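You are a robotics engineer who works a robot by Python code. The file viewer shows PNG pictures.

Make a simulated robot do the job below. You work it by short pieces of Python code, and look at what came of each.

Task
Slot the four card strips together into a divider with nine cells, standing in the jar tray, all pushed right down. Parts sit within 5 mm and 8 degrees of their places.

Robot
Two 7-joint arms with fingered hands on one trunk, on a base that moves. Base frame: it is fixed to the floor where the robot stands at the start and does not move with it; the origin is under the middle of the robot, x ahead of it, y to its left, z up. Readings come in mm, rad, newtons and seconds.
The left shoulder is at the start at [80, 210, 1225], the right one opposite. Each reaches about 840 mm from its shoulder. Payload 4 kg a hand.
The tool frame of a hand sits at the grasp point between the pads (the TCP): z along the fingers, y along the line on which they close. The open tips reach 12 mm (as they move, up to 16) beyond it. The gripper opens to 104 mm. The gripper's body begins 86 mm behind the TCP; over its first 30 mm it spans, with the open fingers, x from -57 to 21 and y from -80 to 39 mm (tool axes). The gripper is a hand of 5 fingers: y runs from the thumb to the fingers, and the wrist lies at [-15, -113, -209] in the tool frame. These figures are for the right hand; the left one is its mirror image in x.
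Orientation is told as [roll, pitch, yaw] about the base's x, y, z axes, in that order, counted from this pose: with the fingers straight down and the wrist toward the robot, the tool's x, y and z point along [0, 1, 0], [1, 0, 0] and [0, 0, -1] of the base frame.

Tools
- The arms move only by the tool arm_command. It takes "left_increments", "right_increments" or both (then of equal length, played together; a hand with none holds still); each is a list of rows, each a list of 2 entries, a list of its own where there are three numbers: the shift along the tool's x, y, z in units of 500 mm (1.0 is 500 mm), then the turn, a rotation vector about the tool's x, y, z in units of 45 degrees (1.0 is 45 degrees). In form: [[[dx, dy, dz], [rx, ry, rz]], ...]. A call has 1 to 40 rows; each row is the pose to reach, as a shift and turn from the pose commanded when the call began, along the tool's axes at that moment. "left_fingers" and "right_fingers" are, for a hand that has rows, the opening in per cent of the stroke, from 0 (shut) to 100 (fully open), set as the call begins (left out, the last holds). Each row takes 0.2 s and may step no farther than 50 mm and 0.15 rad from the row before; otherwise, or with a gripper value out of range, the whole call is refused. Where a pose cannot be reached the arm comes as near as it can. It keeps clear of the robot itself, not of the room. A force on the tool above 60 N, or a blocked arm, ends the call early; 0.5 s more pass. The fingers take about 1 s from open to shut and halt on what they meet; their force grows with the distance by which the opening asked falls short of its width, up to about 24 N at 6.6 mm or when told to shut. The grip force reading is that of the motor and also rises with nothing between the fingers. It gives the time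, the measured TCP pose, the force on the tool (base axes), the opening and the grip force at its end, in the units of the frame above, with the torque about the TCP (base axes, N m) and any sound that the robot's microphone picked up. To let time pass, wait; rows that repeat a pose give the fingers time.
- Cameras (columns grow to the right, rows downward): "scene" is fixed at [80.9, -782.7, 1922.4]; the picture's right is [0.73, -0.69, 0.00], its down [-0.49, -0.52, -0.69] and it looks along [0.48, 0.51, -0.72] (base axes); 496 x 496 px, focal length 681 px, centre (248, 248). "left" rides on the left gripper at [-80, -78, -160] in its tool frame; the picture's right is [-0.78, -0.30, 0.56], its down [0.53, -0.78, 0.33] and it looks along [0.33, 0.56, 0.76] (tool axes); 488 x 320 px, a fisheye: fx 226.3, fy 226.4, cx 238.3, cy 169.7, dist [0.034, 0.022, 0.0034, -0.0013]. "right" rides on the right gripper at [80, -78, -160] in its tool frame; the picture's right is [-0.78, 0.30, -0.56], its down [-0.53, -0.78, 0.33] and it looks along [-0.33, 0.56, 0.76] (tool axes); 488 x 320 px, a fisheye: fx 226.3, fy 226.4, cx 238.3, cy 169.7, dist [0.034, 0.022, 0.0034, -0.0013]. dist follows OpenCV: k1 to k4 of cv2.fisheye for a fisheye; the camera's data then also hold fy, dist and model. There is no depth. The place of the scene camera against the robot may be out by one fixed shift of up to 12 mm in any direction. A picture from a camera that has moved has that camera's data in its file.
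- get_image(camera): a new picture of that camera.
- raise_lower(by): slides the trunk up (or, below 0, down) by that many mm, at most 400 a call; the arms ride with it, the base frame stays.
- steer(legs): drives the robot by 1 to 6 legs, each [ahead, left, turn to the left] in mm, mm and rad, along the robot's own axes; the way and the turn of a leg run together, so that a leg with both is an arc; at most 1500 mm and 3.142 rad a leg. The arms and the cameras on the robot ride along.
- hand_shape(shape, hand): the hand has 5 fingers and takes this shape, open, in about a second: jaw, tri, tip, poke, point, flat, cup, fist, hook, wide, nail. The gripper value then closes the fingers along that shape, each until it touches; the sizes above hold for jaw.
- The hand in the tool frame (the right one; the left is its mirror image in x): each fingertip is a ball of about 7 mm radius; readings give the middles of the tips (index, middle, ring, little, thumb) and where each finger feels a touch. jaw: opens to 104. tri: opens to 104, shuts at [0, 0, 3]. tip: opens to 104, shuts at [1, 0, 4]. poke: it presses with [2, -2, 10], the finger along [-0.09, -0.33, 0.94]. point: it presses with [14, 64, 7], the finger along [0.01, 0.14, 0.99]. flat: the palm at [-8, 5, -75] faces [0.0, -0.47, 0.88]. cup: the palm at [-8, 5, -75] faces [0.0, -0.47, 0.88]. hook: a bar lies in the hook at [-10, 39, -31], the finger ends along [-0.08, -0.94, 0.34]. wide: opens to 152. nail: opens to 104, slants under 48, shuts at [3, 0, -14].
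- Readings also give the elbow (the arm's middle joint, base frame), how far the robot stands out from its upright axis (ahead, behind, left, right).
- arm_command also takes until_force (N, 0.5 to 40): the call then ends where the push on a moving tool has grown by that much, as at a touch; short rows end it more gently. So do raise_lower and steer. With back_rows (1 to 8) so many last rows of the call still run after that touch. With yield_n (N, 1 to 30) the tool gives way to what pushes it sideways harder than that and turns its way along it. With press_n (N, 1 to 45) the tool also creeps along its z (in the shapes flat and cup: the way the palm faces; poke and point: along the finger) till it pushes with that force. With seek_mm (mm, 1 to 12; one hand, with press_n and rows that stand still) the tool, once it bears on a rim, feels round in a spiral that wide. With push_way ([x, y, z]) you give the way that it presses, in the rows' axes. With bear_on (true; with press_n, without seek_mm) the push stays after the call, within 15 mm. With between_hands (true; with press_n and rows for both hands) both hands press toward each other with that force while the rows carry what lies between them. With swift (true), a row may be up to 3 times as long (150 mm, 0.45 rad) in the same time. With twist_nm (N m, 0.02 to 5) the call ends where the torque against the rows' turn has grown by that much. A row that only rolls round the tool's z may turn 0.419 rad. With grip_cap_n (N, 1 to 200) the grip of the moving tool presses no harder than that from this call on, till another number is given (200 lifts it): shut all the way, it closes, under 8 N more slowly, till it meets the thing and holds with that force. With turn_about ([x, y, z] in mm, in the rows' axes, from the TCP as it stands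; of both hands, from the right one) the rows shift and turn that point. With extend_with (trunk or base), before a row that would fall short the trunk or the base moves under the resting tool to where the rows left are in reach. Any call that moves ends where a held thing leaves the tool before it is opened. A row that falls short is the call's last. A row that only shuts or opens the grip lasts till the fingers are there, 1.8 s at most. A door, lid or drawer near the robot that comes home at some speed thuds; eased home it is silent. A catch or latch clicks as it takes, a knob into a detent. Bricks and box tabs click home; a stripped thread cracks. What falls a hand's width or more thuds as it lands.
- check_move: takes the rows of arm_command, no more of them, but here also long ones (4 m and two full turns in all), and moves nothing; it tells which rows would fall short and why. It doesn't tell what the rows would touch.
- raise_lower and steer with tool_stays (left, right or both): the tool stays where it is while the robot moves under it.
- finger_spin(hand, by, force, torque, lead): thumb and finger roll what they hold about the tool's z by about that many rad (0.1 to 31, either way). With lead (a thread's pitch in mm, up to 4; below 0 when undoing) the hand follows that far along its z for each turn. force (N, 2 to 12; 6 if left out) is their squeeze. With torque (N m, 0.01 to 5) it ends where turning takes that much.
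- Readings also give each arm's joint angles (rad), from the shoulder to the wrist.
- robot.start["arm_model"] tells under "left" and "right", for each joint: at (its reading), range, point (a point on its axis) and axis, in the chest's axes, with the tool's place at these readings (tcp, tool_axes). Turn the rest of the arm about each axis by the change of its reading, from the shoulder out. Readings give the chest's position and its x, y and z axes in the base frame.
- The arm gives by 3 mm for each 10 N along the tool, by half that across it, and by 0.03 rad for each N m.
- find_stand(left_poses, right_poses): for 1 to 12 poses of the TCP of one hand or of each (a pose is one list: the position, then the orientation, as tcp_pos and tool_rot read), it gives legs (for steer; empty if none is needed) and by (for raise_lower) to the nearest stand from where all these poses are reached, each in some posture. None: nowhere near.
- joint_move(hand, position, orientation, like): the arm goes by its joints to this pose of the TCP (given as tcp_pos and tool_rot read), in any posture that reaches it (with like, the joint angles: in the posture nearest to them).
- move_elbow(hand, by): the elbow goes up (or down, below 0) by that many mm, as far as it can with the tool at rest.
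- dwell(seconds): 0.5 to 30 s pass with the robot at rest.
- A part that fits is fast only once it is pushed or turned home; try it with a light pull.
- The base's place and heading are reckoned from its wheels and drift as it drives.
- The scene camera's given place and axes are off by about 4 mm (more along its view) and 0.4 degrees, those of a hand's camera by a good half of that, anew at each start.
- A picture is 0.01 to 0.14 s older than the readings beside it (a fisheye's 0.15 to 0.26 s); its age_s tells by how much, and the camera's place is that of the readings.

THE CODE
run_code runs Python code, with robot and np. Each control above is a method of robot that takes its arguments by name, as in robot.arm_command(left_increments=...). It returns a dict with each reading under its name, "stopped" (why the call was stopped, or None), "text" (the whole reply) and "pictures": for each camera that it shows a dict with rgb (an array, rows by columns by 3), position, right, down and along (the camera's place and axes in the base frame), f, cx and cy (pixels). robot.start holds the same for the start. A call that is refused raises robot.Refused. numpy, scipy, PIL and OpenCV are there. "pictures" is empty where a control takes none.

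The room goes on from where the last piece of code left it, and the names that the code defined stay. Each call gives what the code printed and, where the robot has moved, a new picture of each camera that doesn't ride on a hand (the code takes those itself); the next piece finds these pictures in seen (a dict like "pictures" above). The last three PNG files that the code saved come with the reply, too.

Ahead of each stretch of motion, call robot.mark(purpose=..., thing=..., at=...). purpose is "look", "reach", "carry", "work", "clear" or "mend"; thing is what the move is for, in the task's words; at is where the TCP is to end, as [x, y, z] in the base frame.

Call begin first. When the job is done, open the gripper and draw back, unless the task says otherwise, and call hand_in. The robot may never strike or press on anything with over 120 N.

Request:
begin()

```text
The code runs in /workdir/runs/start0.
time_s: 0.0
left_tcp_pos: [609.6, 32.3, 1169.5]
left_tool_rot: [0.002, 0.001, 0.0]
left_wrist_force: [-0.1, -0.2, 0.7]
left_wrist_torque: [0.02, 0.01, 0.0]
left_gripper_width: 103.8
left_gripper_force: 0.1
left_shape: jaw
left_fingertips: [[-5.8, 58.1, 3.1], [11.6, 59.2, 3.8], [28.0, 60.3, 0.0], [42.4, 57.1, -19.4], [-0.5, -59.3, 2.3]]
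left_joint angles: [-0.476, 1.307, 0.173, 1.216, -0.408, -1.861, 0.126]
left_elbow: [332.2, 77.4, 1128.2]
right_tcp_pos: [393.1, -370.6, 1053.2]
right_tool_rot: [0.0, 0.001, 0.0]
right_wrist_force: [0.3, -0.4, 0.3]
right_wrist_torque: [-0.01, -0.04, -0.02]
right_gripper_width: 103.4
right_gripper_force: 0.1
right_shape: jaw
right_fingertips: [[5.0, 58.2, 2.9], [-11.0, 58.5, 3.4], [-28.0, 58.5, 0.7], [-43.1, 57.1, -18.6], [-0.1, -58.9, 2.3]]
right_joint angles: [1.143, 0.738, -0.483, 2.094, 0.801, -2.014, -0.047]
right_elbow: [152.1, -384.2, 991.5]
trunk travel left (down, up): [-600.0, 240.0]
robot x, y, heading: [0.4, -0.7, -0.002]
stands out: [686.0, 270.0, 295.0, 460.0]
chest position: [4.2, -0.8, 1225.4]
chest axes: [[1.0, 0.0, -0.0026], [0.0, 1.0, 0.0013], [0.0026, -0.0013, 1.0]]
at 0 s; pictures: scene
```

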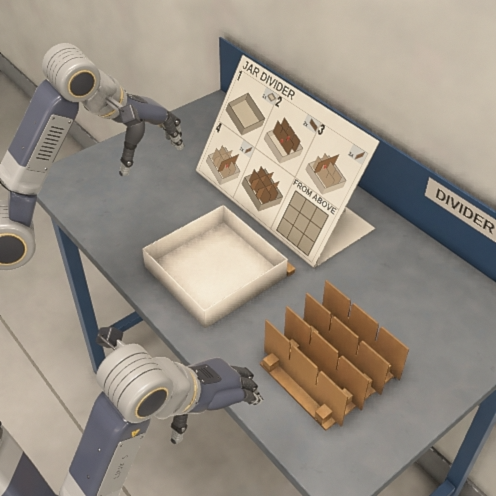

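```python
import numpy as np, cv2, json
from PIL import Image
print(robot.start.keys())
print(robot.start['arm_model'])
P={}
for c in ['scene','left','right']:
    r=robot.get_image(camera=c)
    p=r['pictures'][c]; P[c]=p
    print(c,{k:v for k,v in p.items() if k!='rgb'})
    im=Image.fromarray(p['rgb']); s=3 if c=='scene' else 3
    im.resize((im.width*s,im.height*s),Image.BICUBIC).save(f'{c}0.png')
```

```text
dict_keys(['stopped', 'text', 'time_s', 'left_tcp_pos', 'left_tool_rot', 'left_wrist_force', 'left_wrist_torque', 'left_gripper_width', 'left_gripper_force', 'left_shape', 'left_fingertips', 'left_joint angles', 'left_elbow', 'right_tcp_pos', 'right_tool_rot', 'right_wrist_force', 'right_wrist_torque', 'right_gripper_width', 'right_gripper_force', 'right_shape', 'right_fingertips', 'right_joint angles', 'right_elbow', 'trunk travel left (down, up)', 'robot x, y, heading', 'stands out', 'chest position', 'chest axes', 'pictures', 'arm_model'])
{'left': {'at': [-0.47578, 1.30743, 0.17349, 1.21649, -0.40858, -1.86139, 0.12514], 'range': [[-1.8675, 1.8675], [-1.15192, 2.16421], [-2.56563, 2.56563], [0.03491, 2.56563], [-2.86234, 2.86234], [-2.00713, 2.00713], [-3.00197, 3.00197]], 'point': [[76.6, 211.7, 70.0], [76.8, 211.6, 0.0], [154.1, 171.8, -23.2], [328.4, 78.1, -96.3], [370.4, 75.3, -7.7], [489.5, 51.1, 156.1], [531.9, 51.0, 100.4]], 'axis': [[-0.0026, 0.0013, 1.0], [-0.458, -0.889, 0.0], [-0.859, 0.4425, 0.2576], [-0.4116, -0.896, 0.1667], [-0.5836, 0.1186, -0.8033], [-0.0996, -0.9923, -0.0742], [-0.6049, 0.0012, 0.7963]], 'slides': [False, False, False, False, False, False, False], 'tcp': [603.8, 35.8, -52.6], 'tool_axes': [[0.0002, 1.0, -0.0013], [1.0, -0.0002, 0.0039], [0.0039, -0.0013, -1.0]]}, 'right': {'at': [1.14232, 0.73897, -0.48398, 2.0944, 0.80111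, -2.01394, -0.04712], 'range': [[-1.8675, 1.8675], [-1.15192, 2.16421], [-2.56563, 2.56563], [0.03491, 2.56563], [-2.86234, 2.86234], [-2.00713, 2.00713], [-3.00197, 3.00197]], 'point': [[76.6, -208.3, 70.6], [76.8, -208.4, 0.6], [102.2, -263.6, -65.8], [147.5, -384.5, -232.7], [179.8, -373.7, -140.7], [273.6, -382.0, 40.2], [315.9, -382.1, -15.5]], 'axis': [[0.0026, -0.0013, -1.0], [-0.9096, -0.4154, -0.0018], [0.2817, -0.6136, -0.7377], [-0.6631, -0.6801, 0.3125], [0.4597, -0.0406, 0.8871], [-0.0372, -0.999, -0.0264], [0.6045, -0.0014, -0.7966]], 'slides': [False, False, False, False, False, False, False], 'tcp': [387.7, -367.4, -168.6], 'tool_axes': [[-0.0002, 1.0, -0.002], [1.0, 0.0002, 0.0033], [0.0033, -0.002, -1.0]]}}
scene {'position': array([  80.9, -782.7, 1922.4]), 'right': array([ 0.7279, -0.6857,  0.    ]), 'down': array([-0.4936, -0.5239, -0.6942]), 'along': array([ 0.476 ,  0.5053, -0.7198]), 'f': 681.4, 'cx': 248.0, 'cy': 248.0, 'age_s': 0.094}
left {'position': array([ 532.5,  -48.1, 1329. ]), 'right': array([-0.2975, -0.7763, -0.5556]), 'down': array([-0.7772,  0.535 , -0.3313]), 'along': array([ 0.5545,  0.3333, -0.7625]), 'f': 226.3, 'cx': 238.3, 'cy': 169.7, 'fy': 226.4, 'dist': array([ 0.034 ,  0.022 ,  0.0034, -0.0013]), 'model': 'fisheye', 'age_s': 0.214}
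right {'position': array([ 314.8, -289.6, 1213.1]), 'right': array([ 0.2967, -0.777 ,  0.5553]), 'down': array([-0.7774, -0.5342, -0.3322]), 'along': array([ 0.5547, -0.333 , -0.7625]), 'f': 226.3, 'cx': 238.3, 'cy': 169.7, 'fy': 226.4, 'dist': array([ 0.034 ,  0.022 ,  0.0034, -0.0013]), 'model': 'fisheye', 'age_s': 0.249}
at 0 s; pictures: scene0.png, left0.png, right0.png
```

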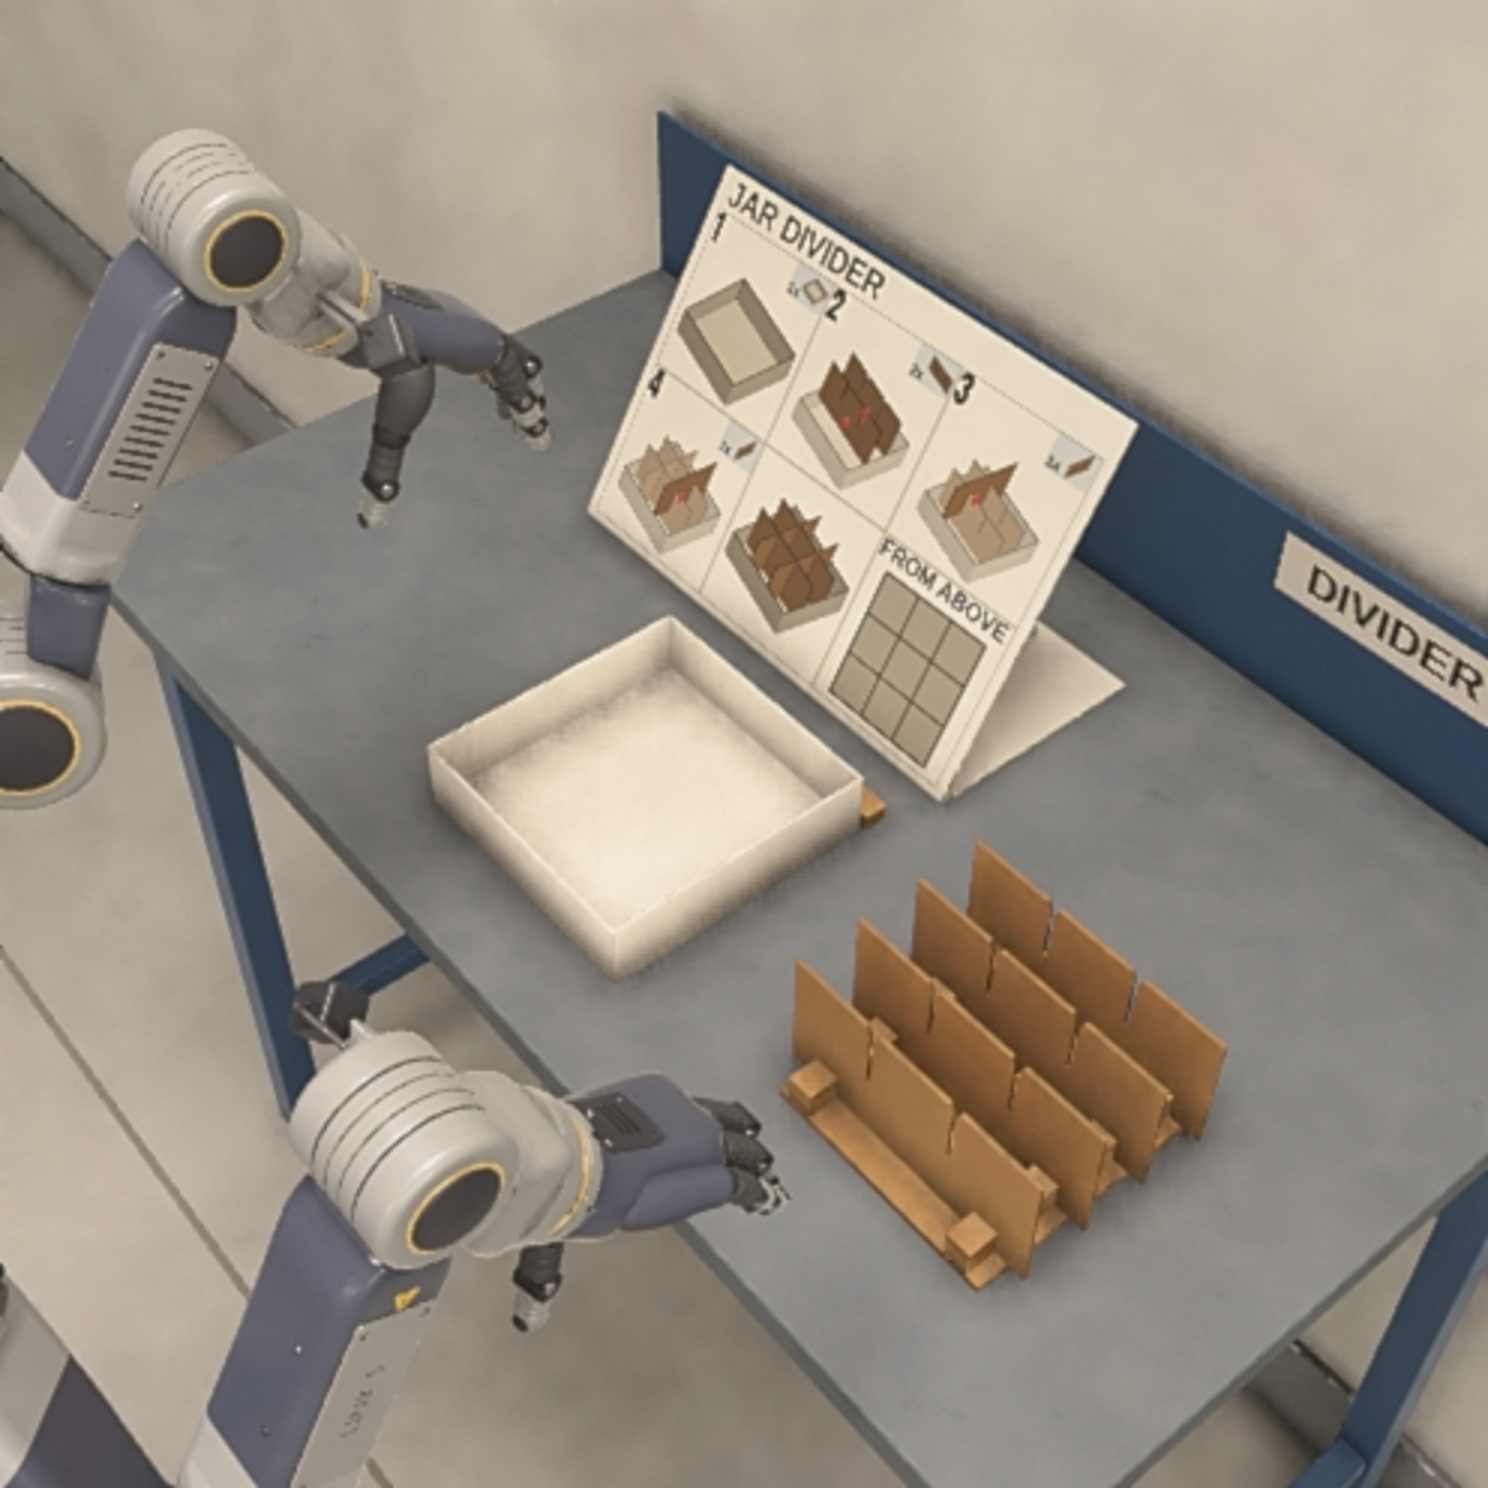

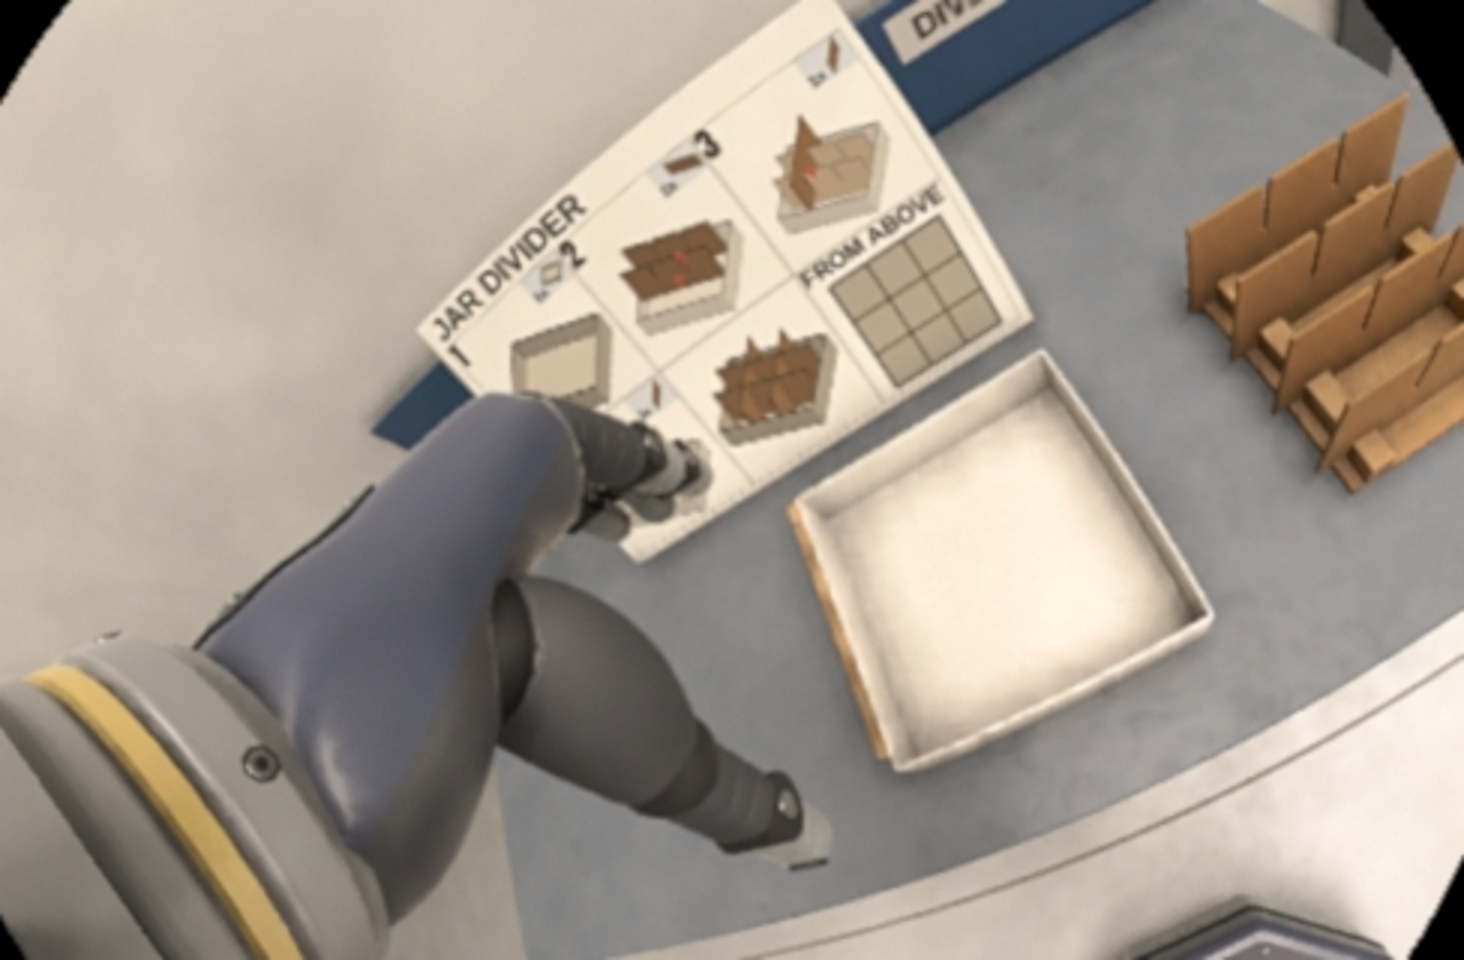

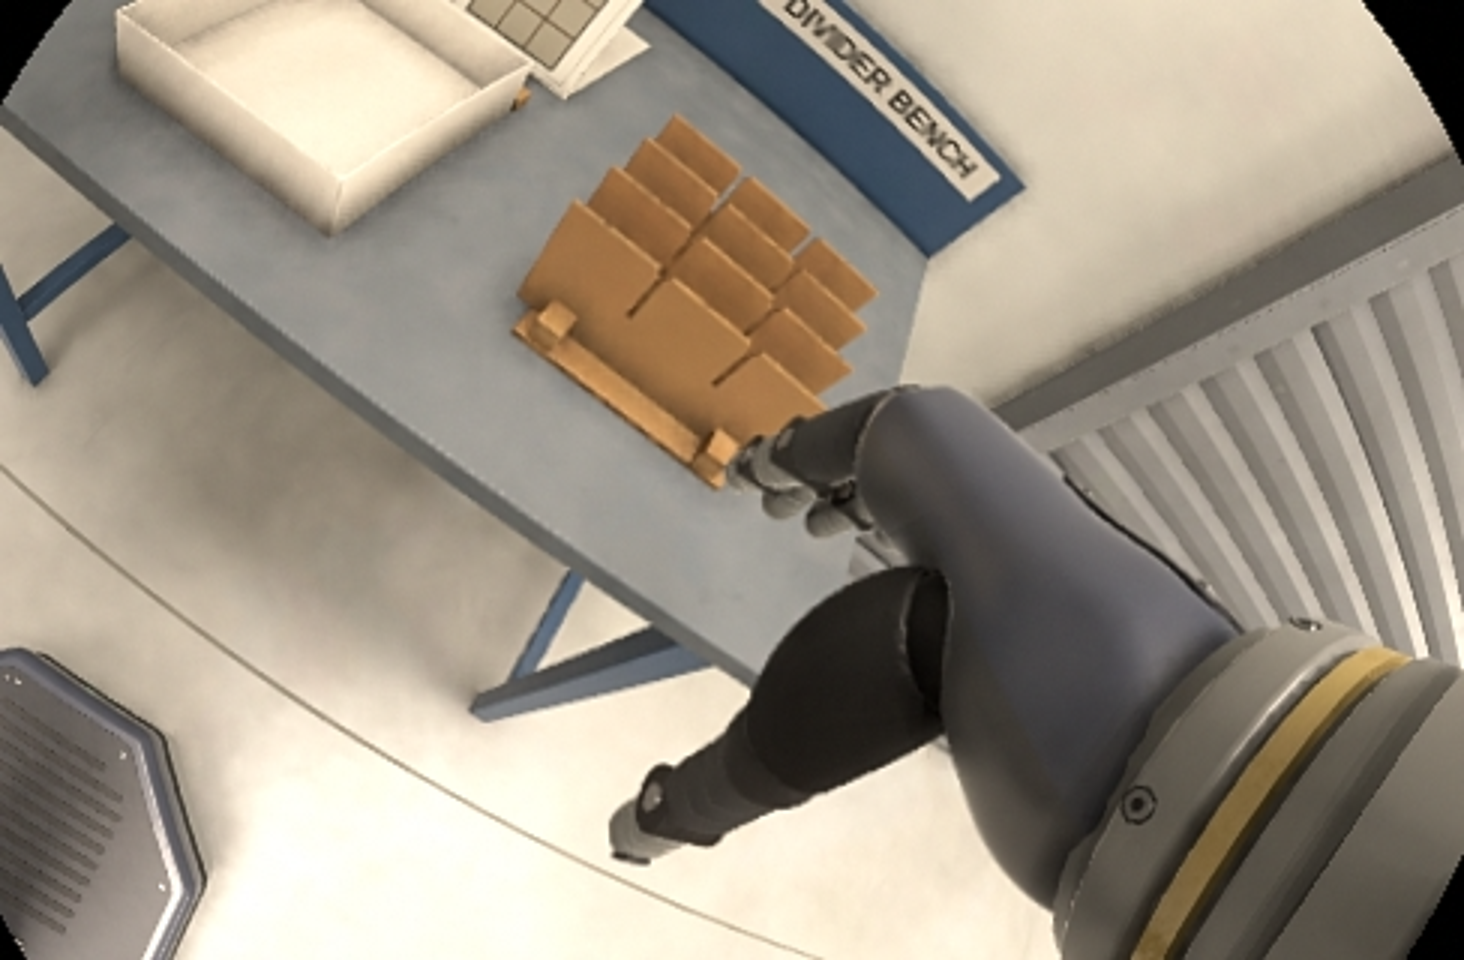

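```python
def grab(c,n=6):
    ims=[]
    for i in range(n):
        p=robot.get_image(camera=c)['pictures'][c]; ims.append(p['rgb'].astype(np.float32))
    p=dict(p); p['rgb']=np.clip(np.mean(ims,0),0,255).astype(np.uint8); return p
def crop(p,box,s,name,grid=0):
    im=Image.fromarray(p['rgb']).crop(box); im=im.resize((im.width*s,im.height*s),Image.LANCZOS)
    a=np.array(im)
    if grid:
        x0,y0,x1,y1=box
        for x in range((x0//grid+1)*grid,x1,grid):
            X=int((x-x0+0.5)*s); cv2.line(a,(X,0),(X,10),(255,0,0),1); cv2.putText(a,str(x),(X-12,22),0,0.4,(255,0,0),1)
        for y in range((y0//grid+1)*grid,y1,grid):
            Y=int((y-y0+0.5)*s); cv2.line(a,(0,Y),(10,Y),(255,0,0),1); cv2.putText(a,str(y),(12,Y+4),0,0.4,(255,0,0),1)
    Image.fromarray(a).save(name); return a
for c in P: P[c]=grab(c)
P0=dict(P)
crop(P['scene'],(190,50,390,270),6,'a.png')
crop(P['left'],(130,0,350,190),6,'b.png')
crop(P['scene'],(250,270,420,440),8,'c.png',10)
```

```text
at 0 s; pictures: a.png, b.png, c.png
```

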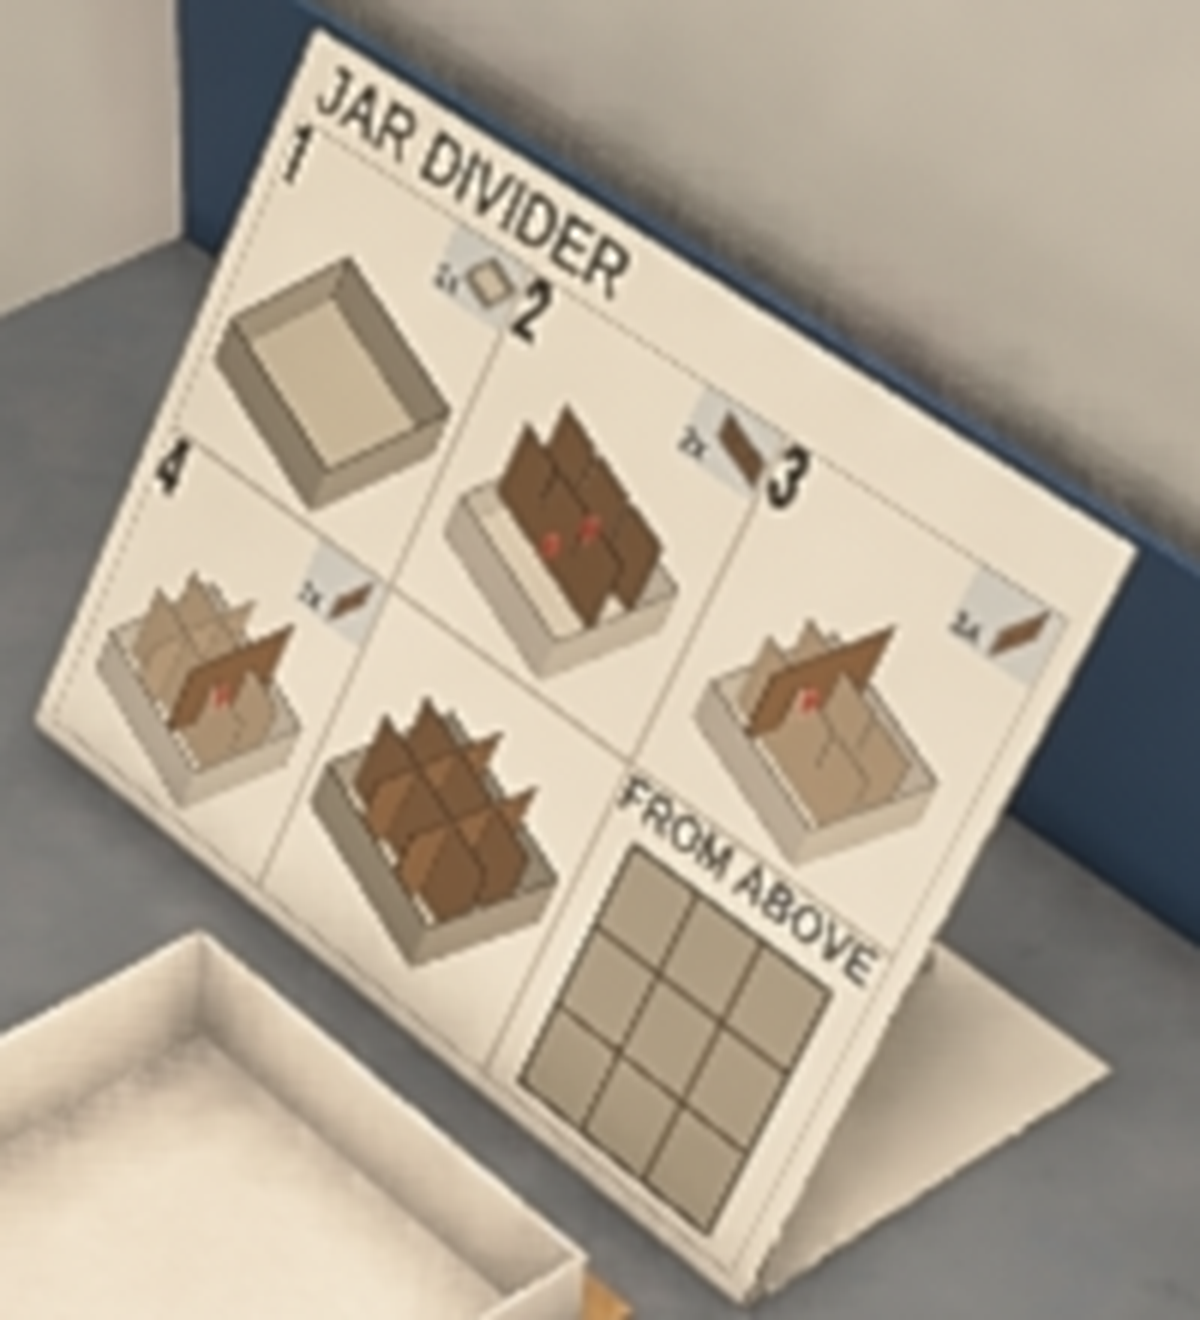

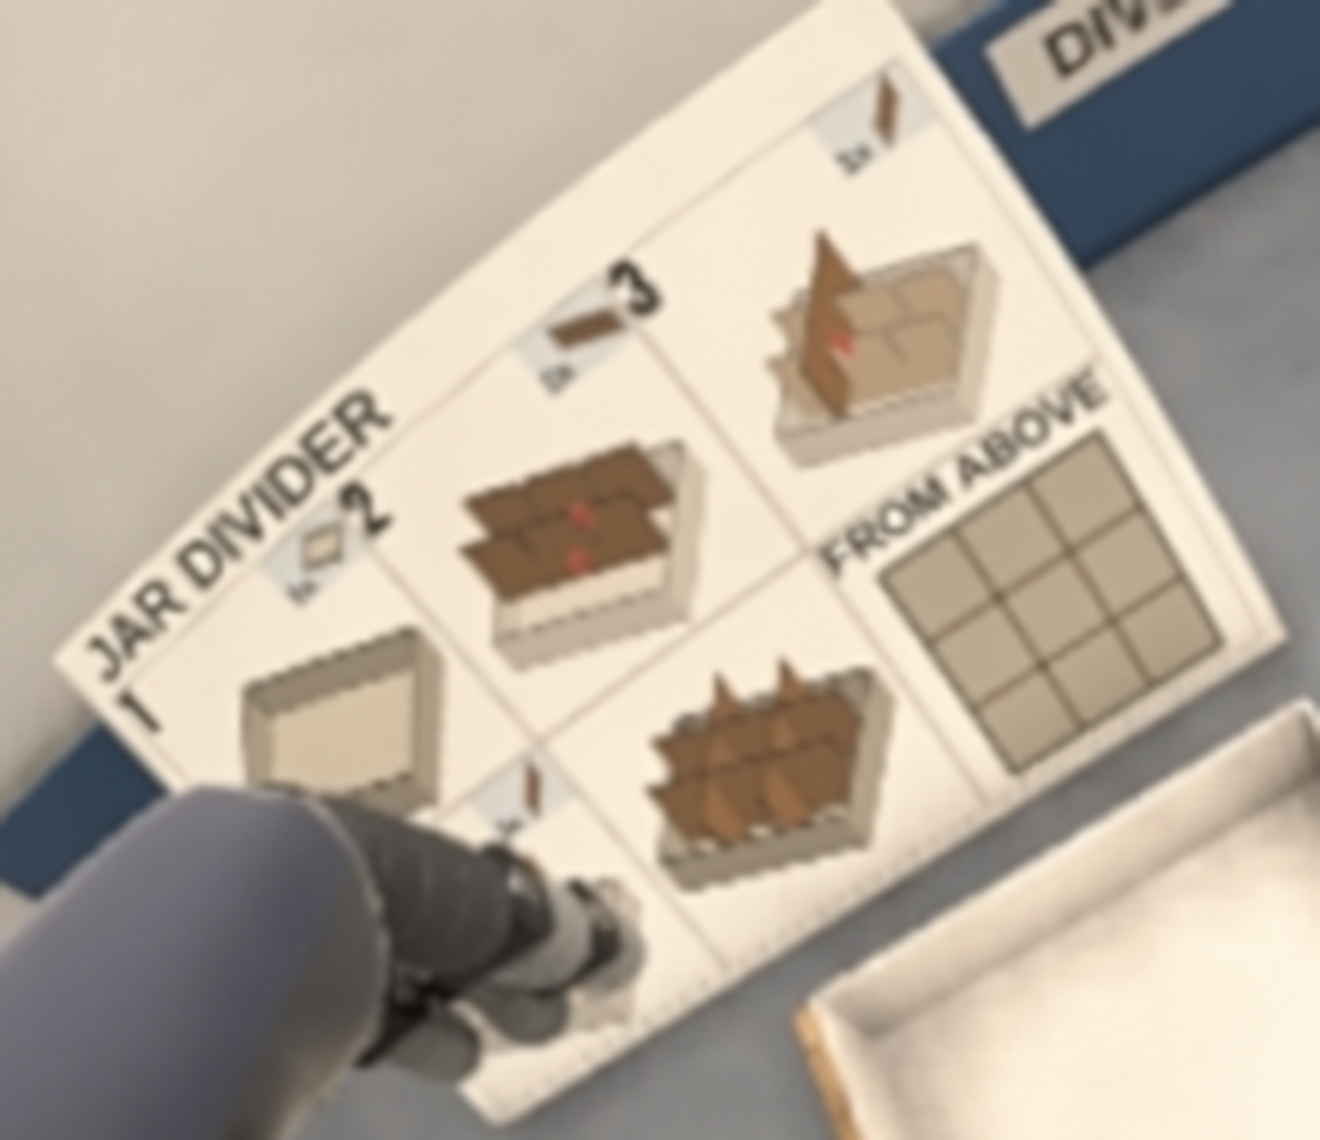

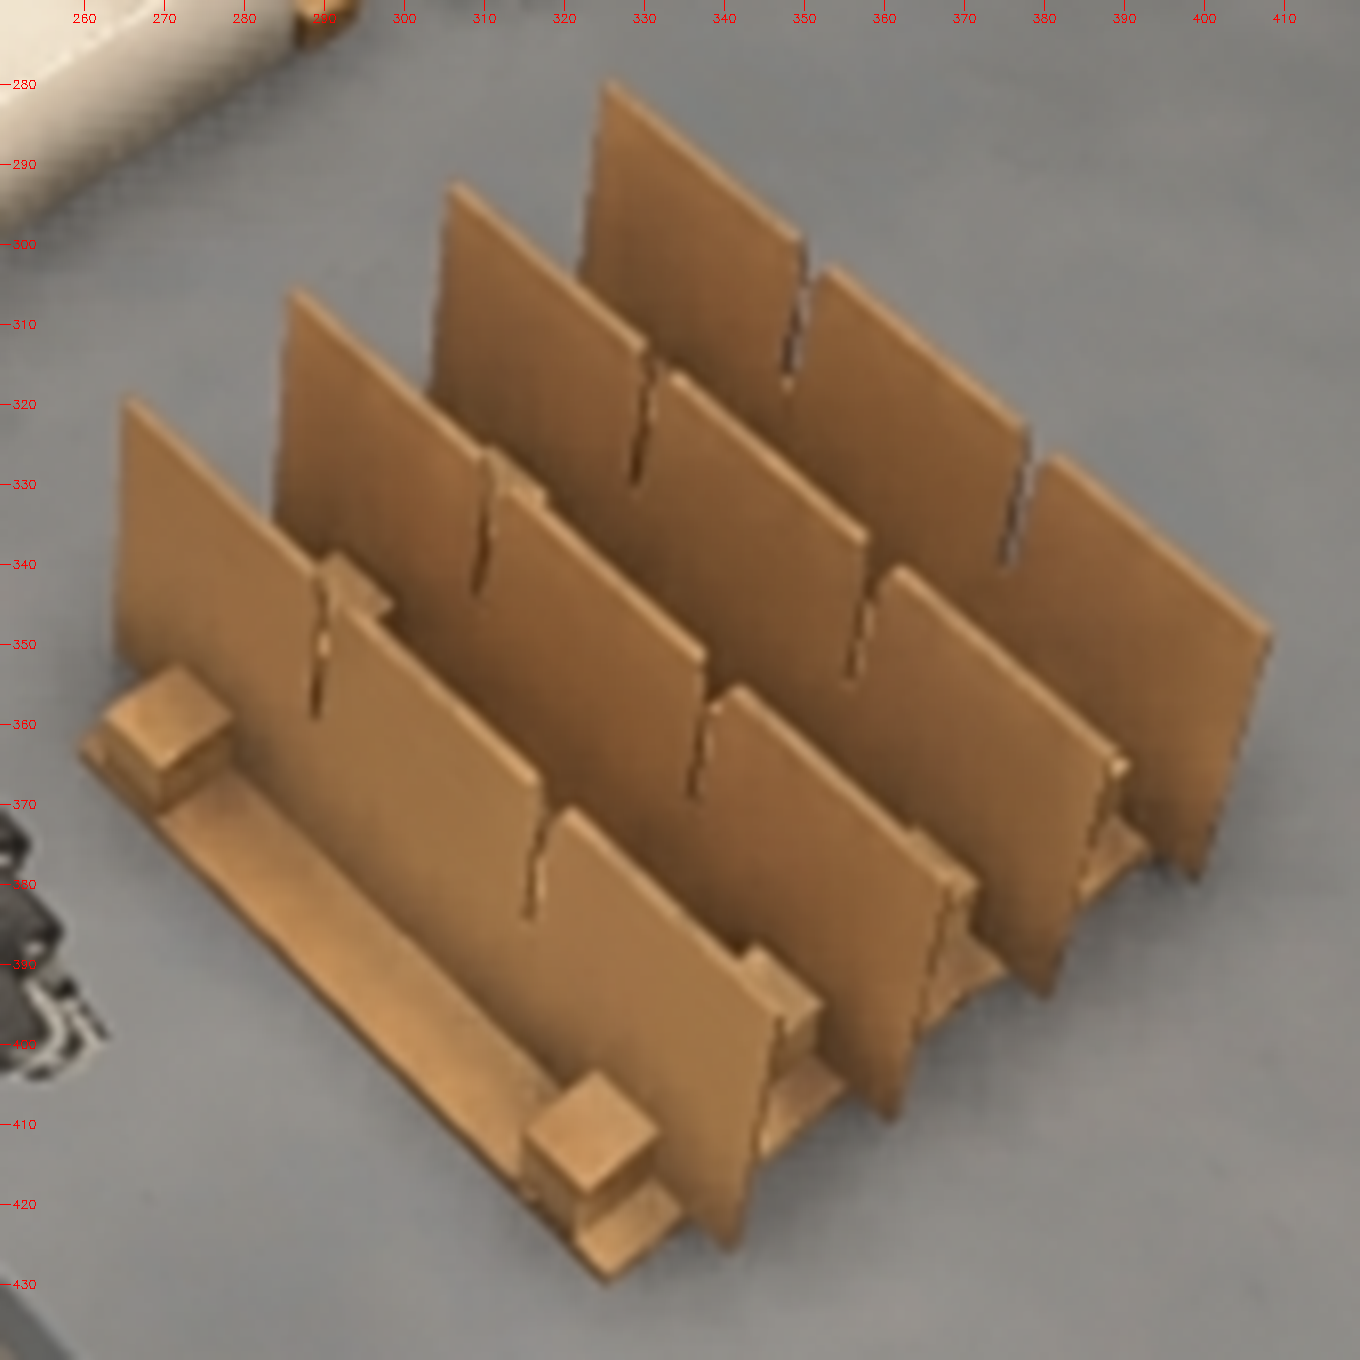

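```python
crop(P['scene'],(130,195,310,335),8,'a.png',10)
crop(P['left'],(250,100,420,270),8,'b.png',10)
crop(P['left'],(380,20,488,180),8,'c.png',10)
```

```text
at 0 s; pictures: a.png, b.png, c.png
```

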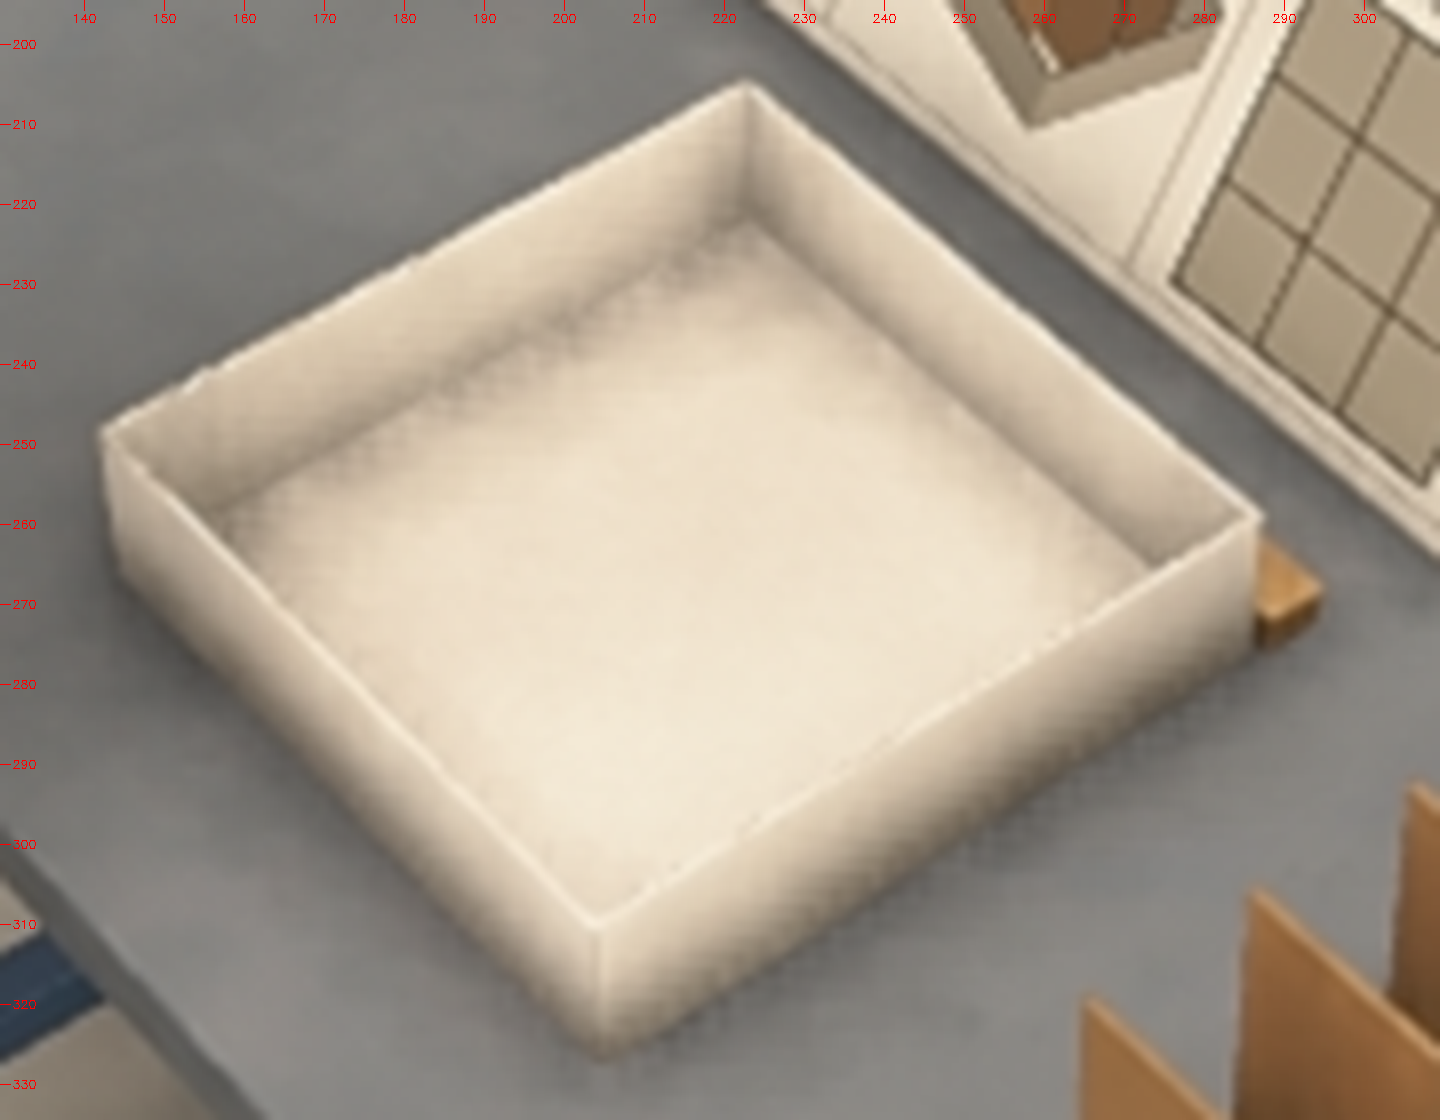

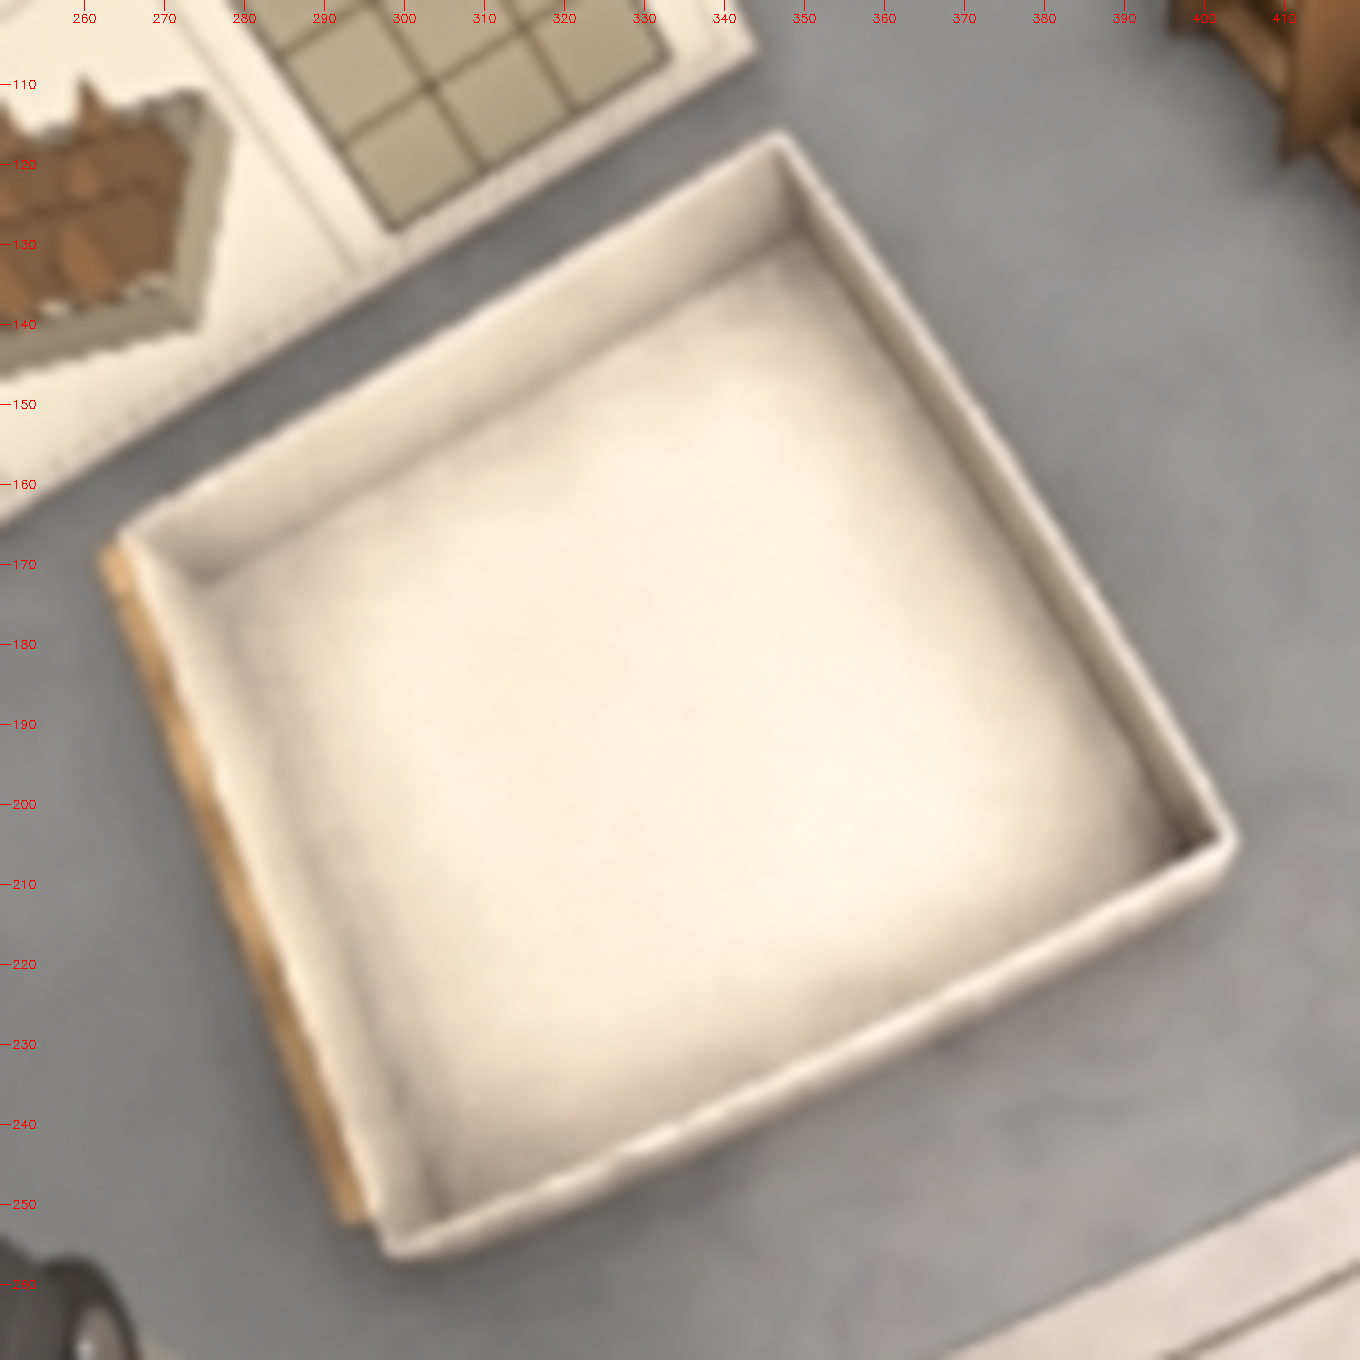

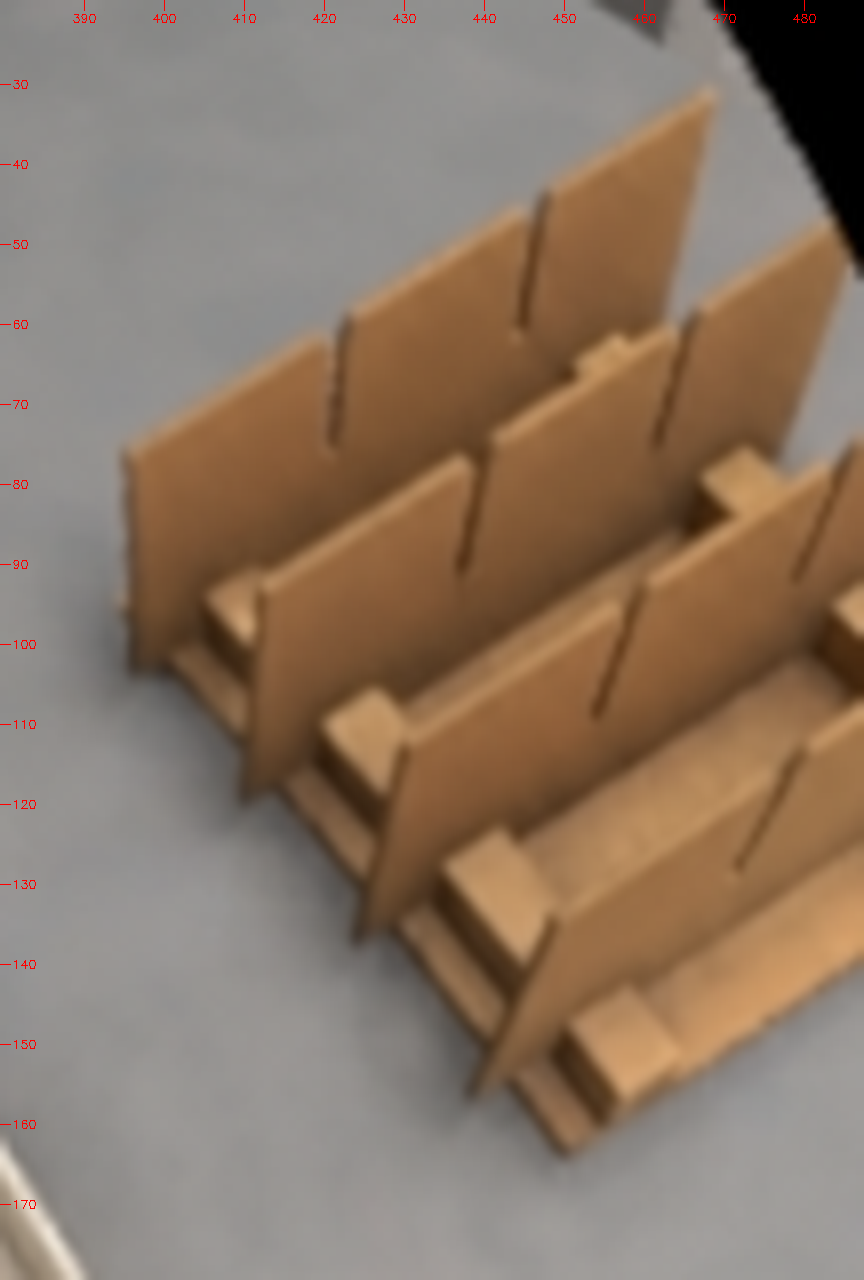

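```python
crop(P['right'],(160,25,310,175),9,'a.png',10)
crop(P['right'],(25,0,195,90),8,'b.png',10)
```

```text
at 0 s; pictures: a.png, b.png
```

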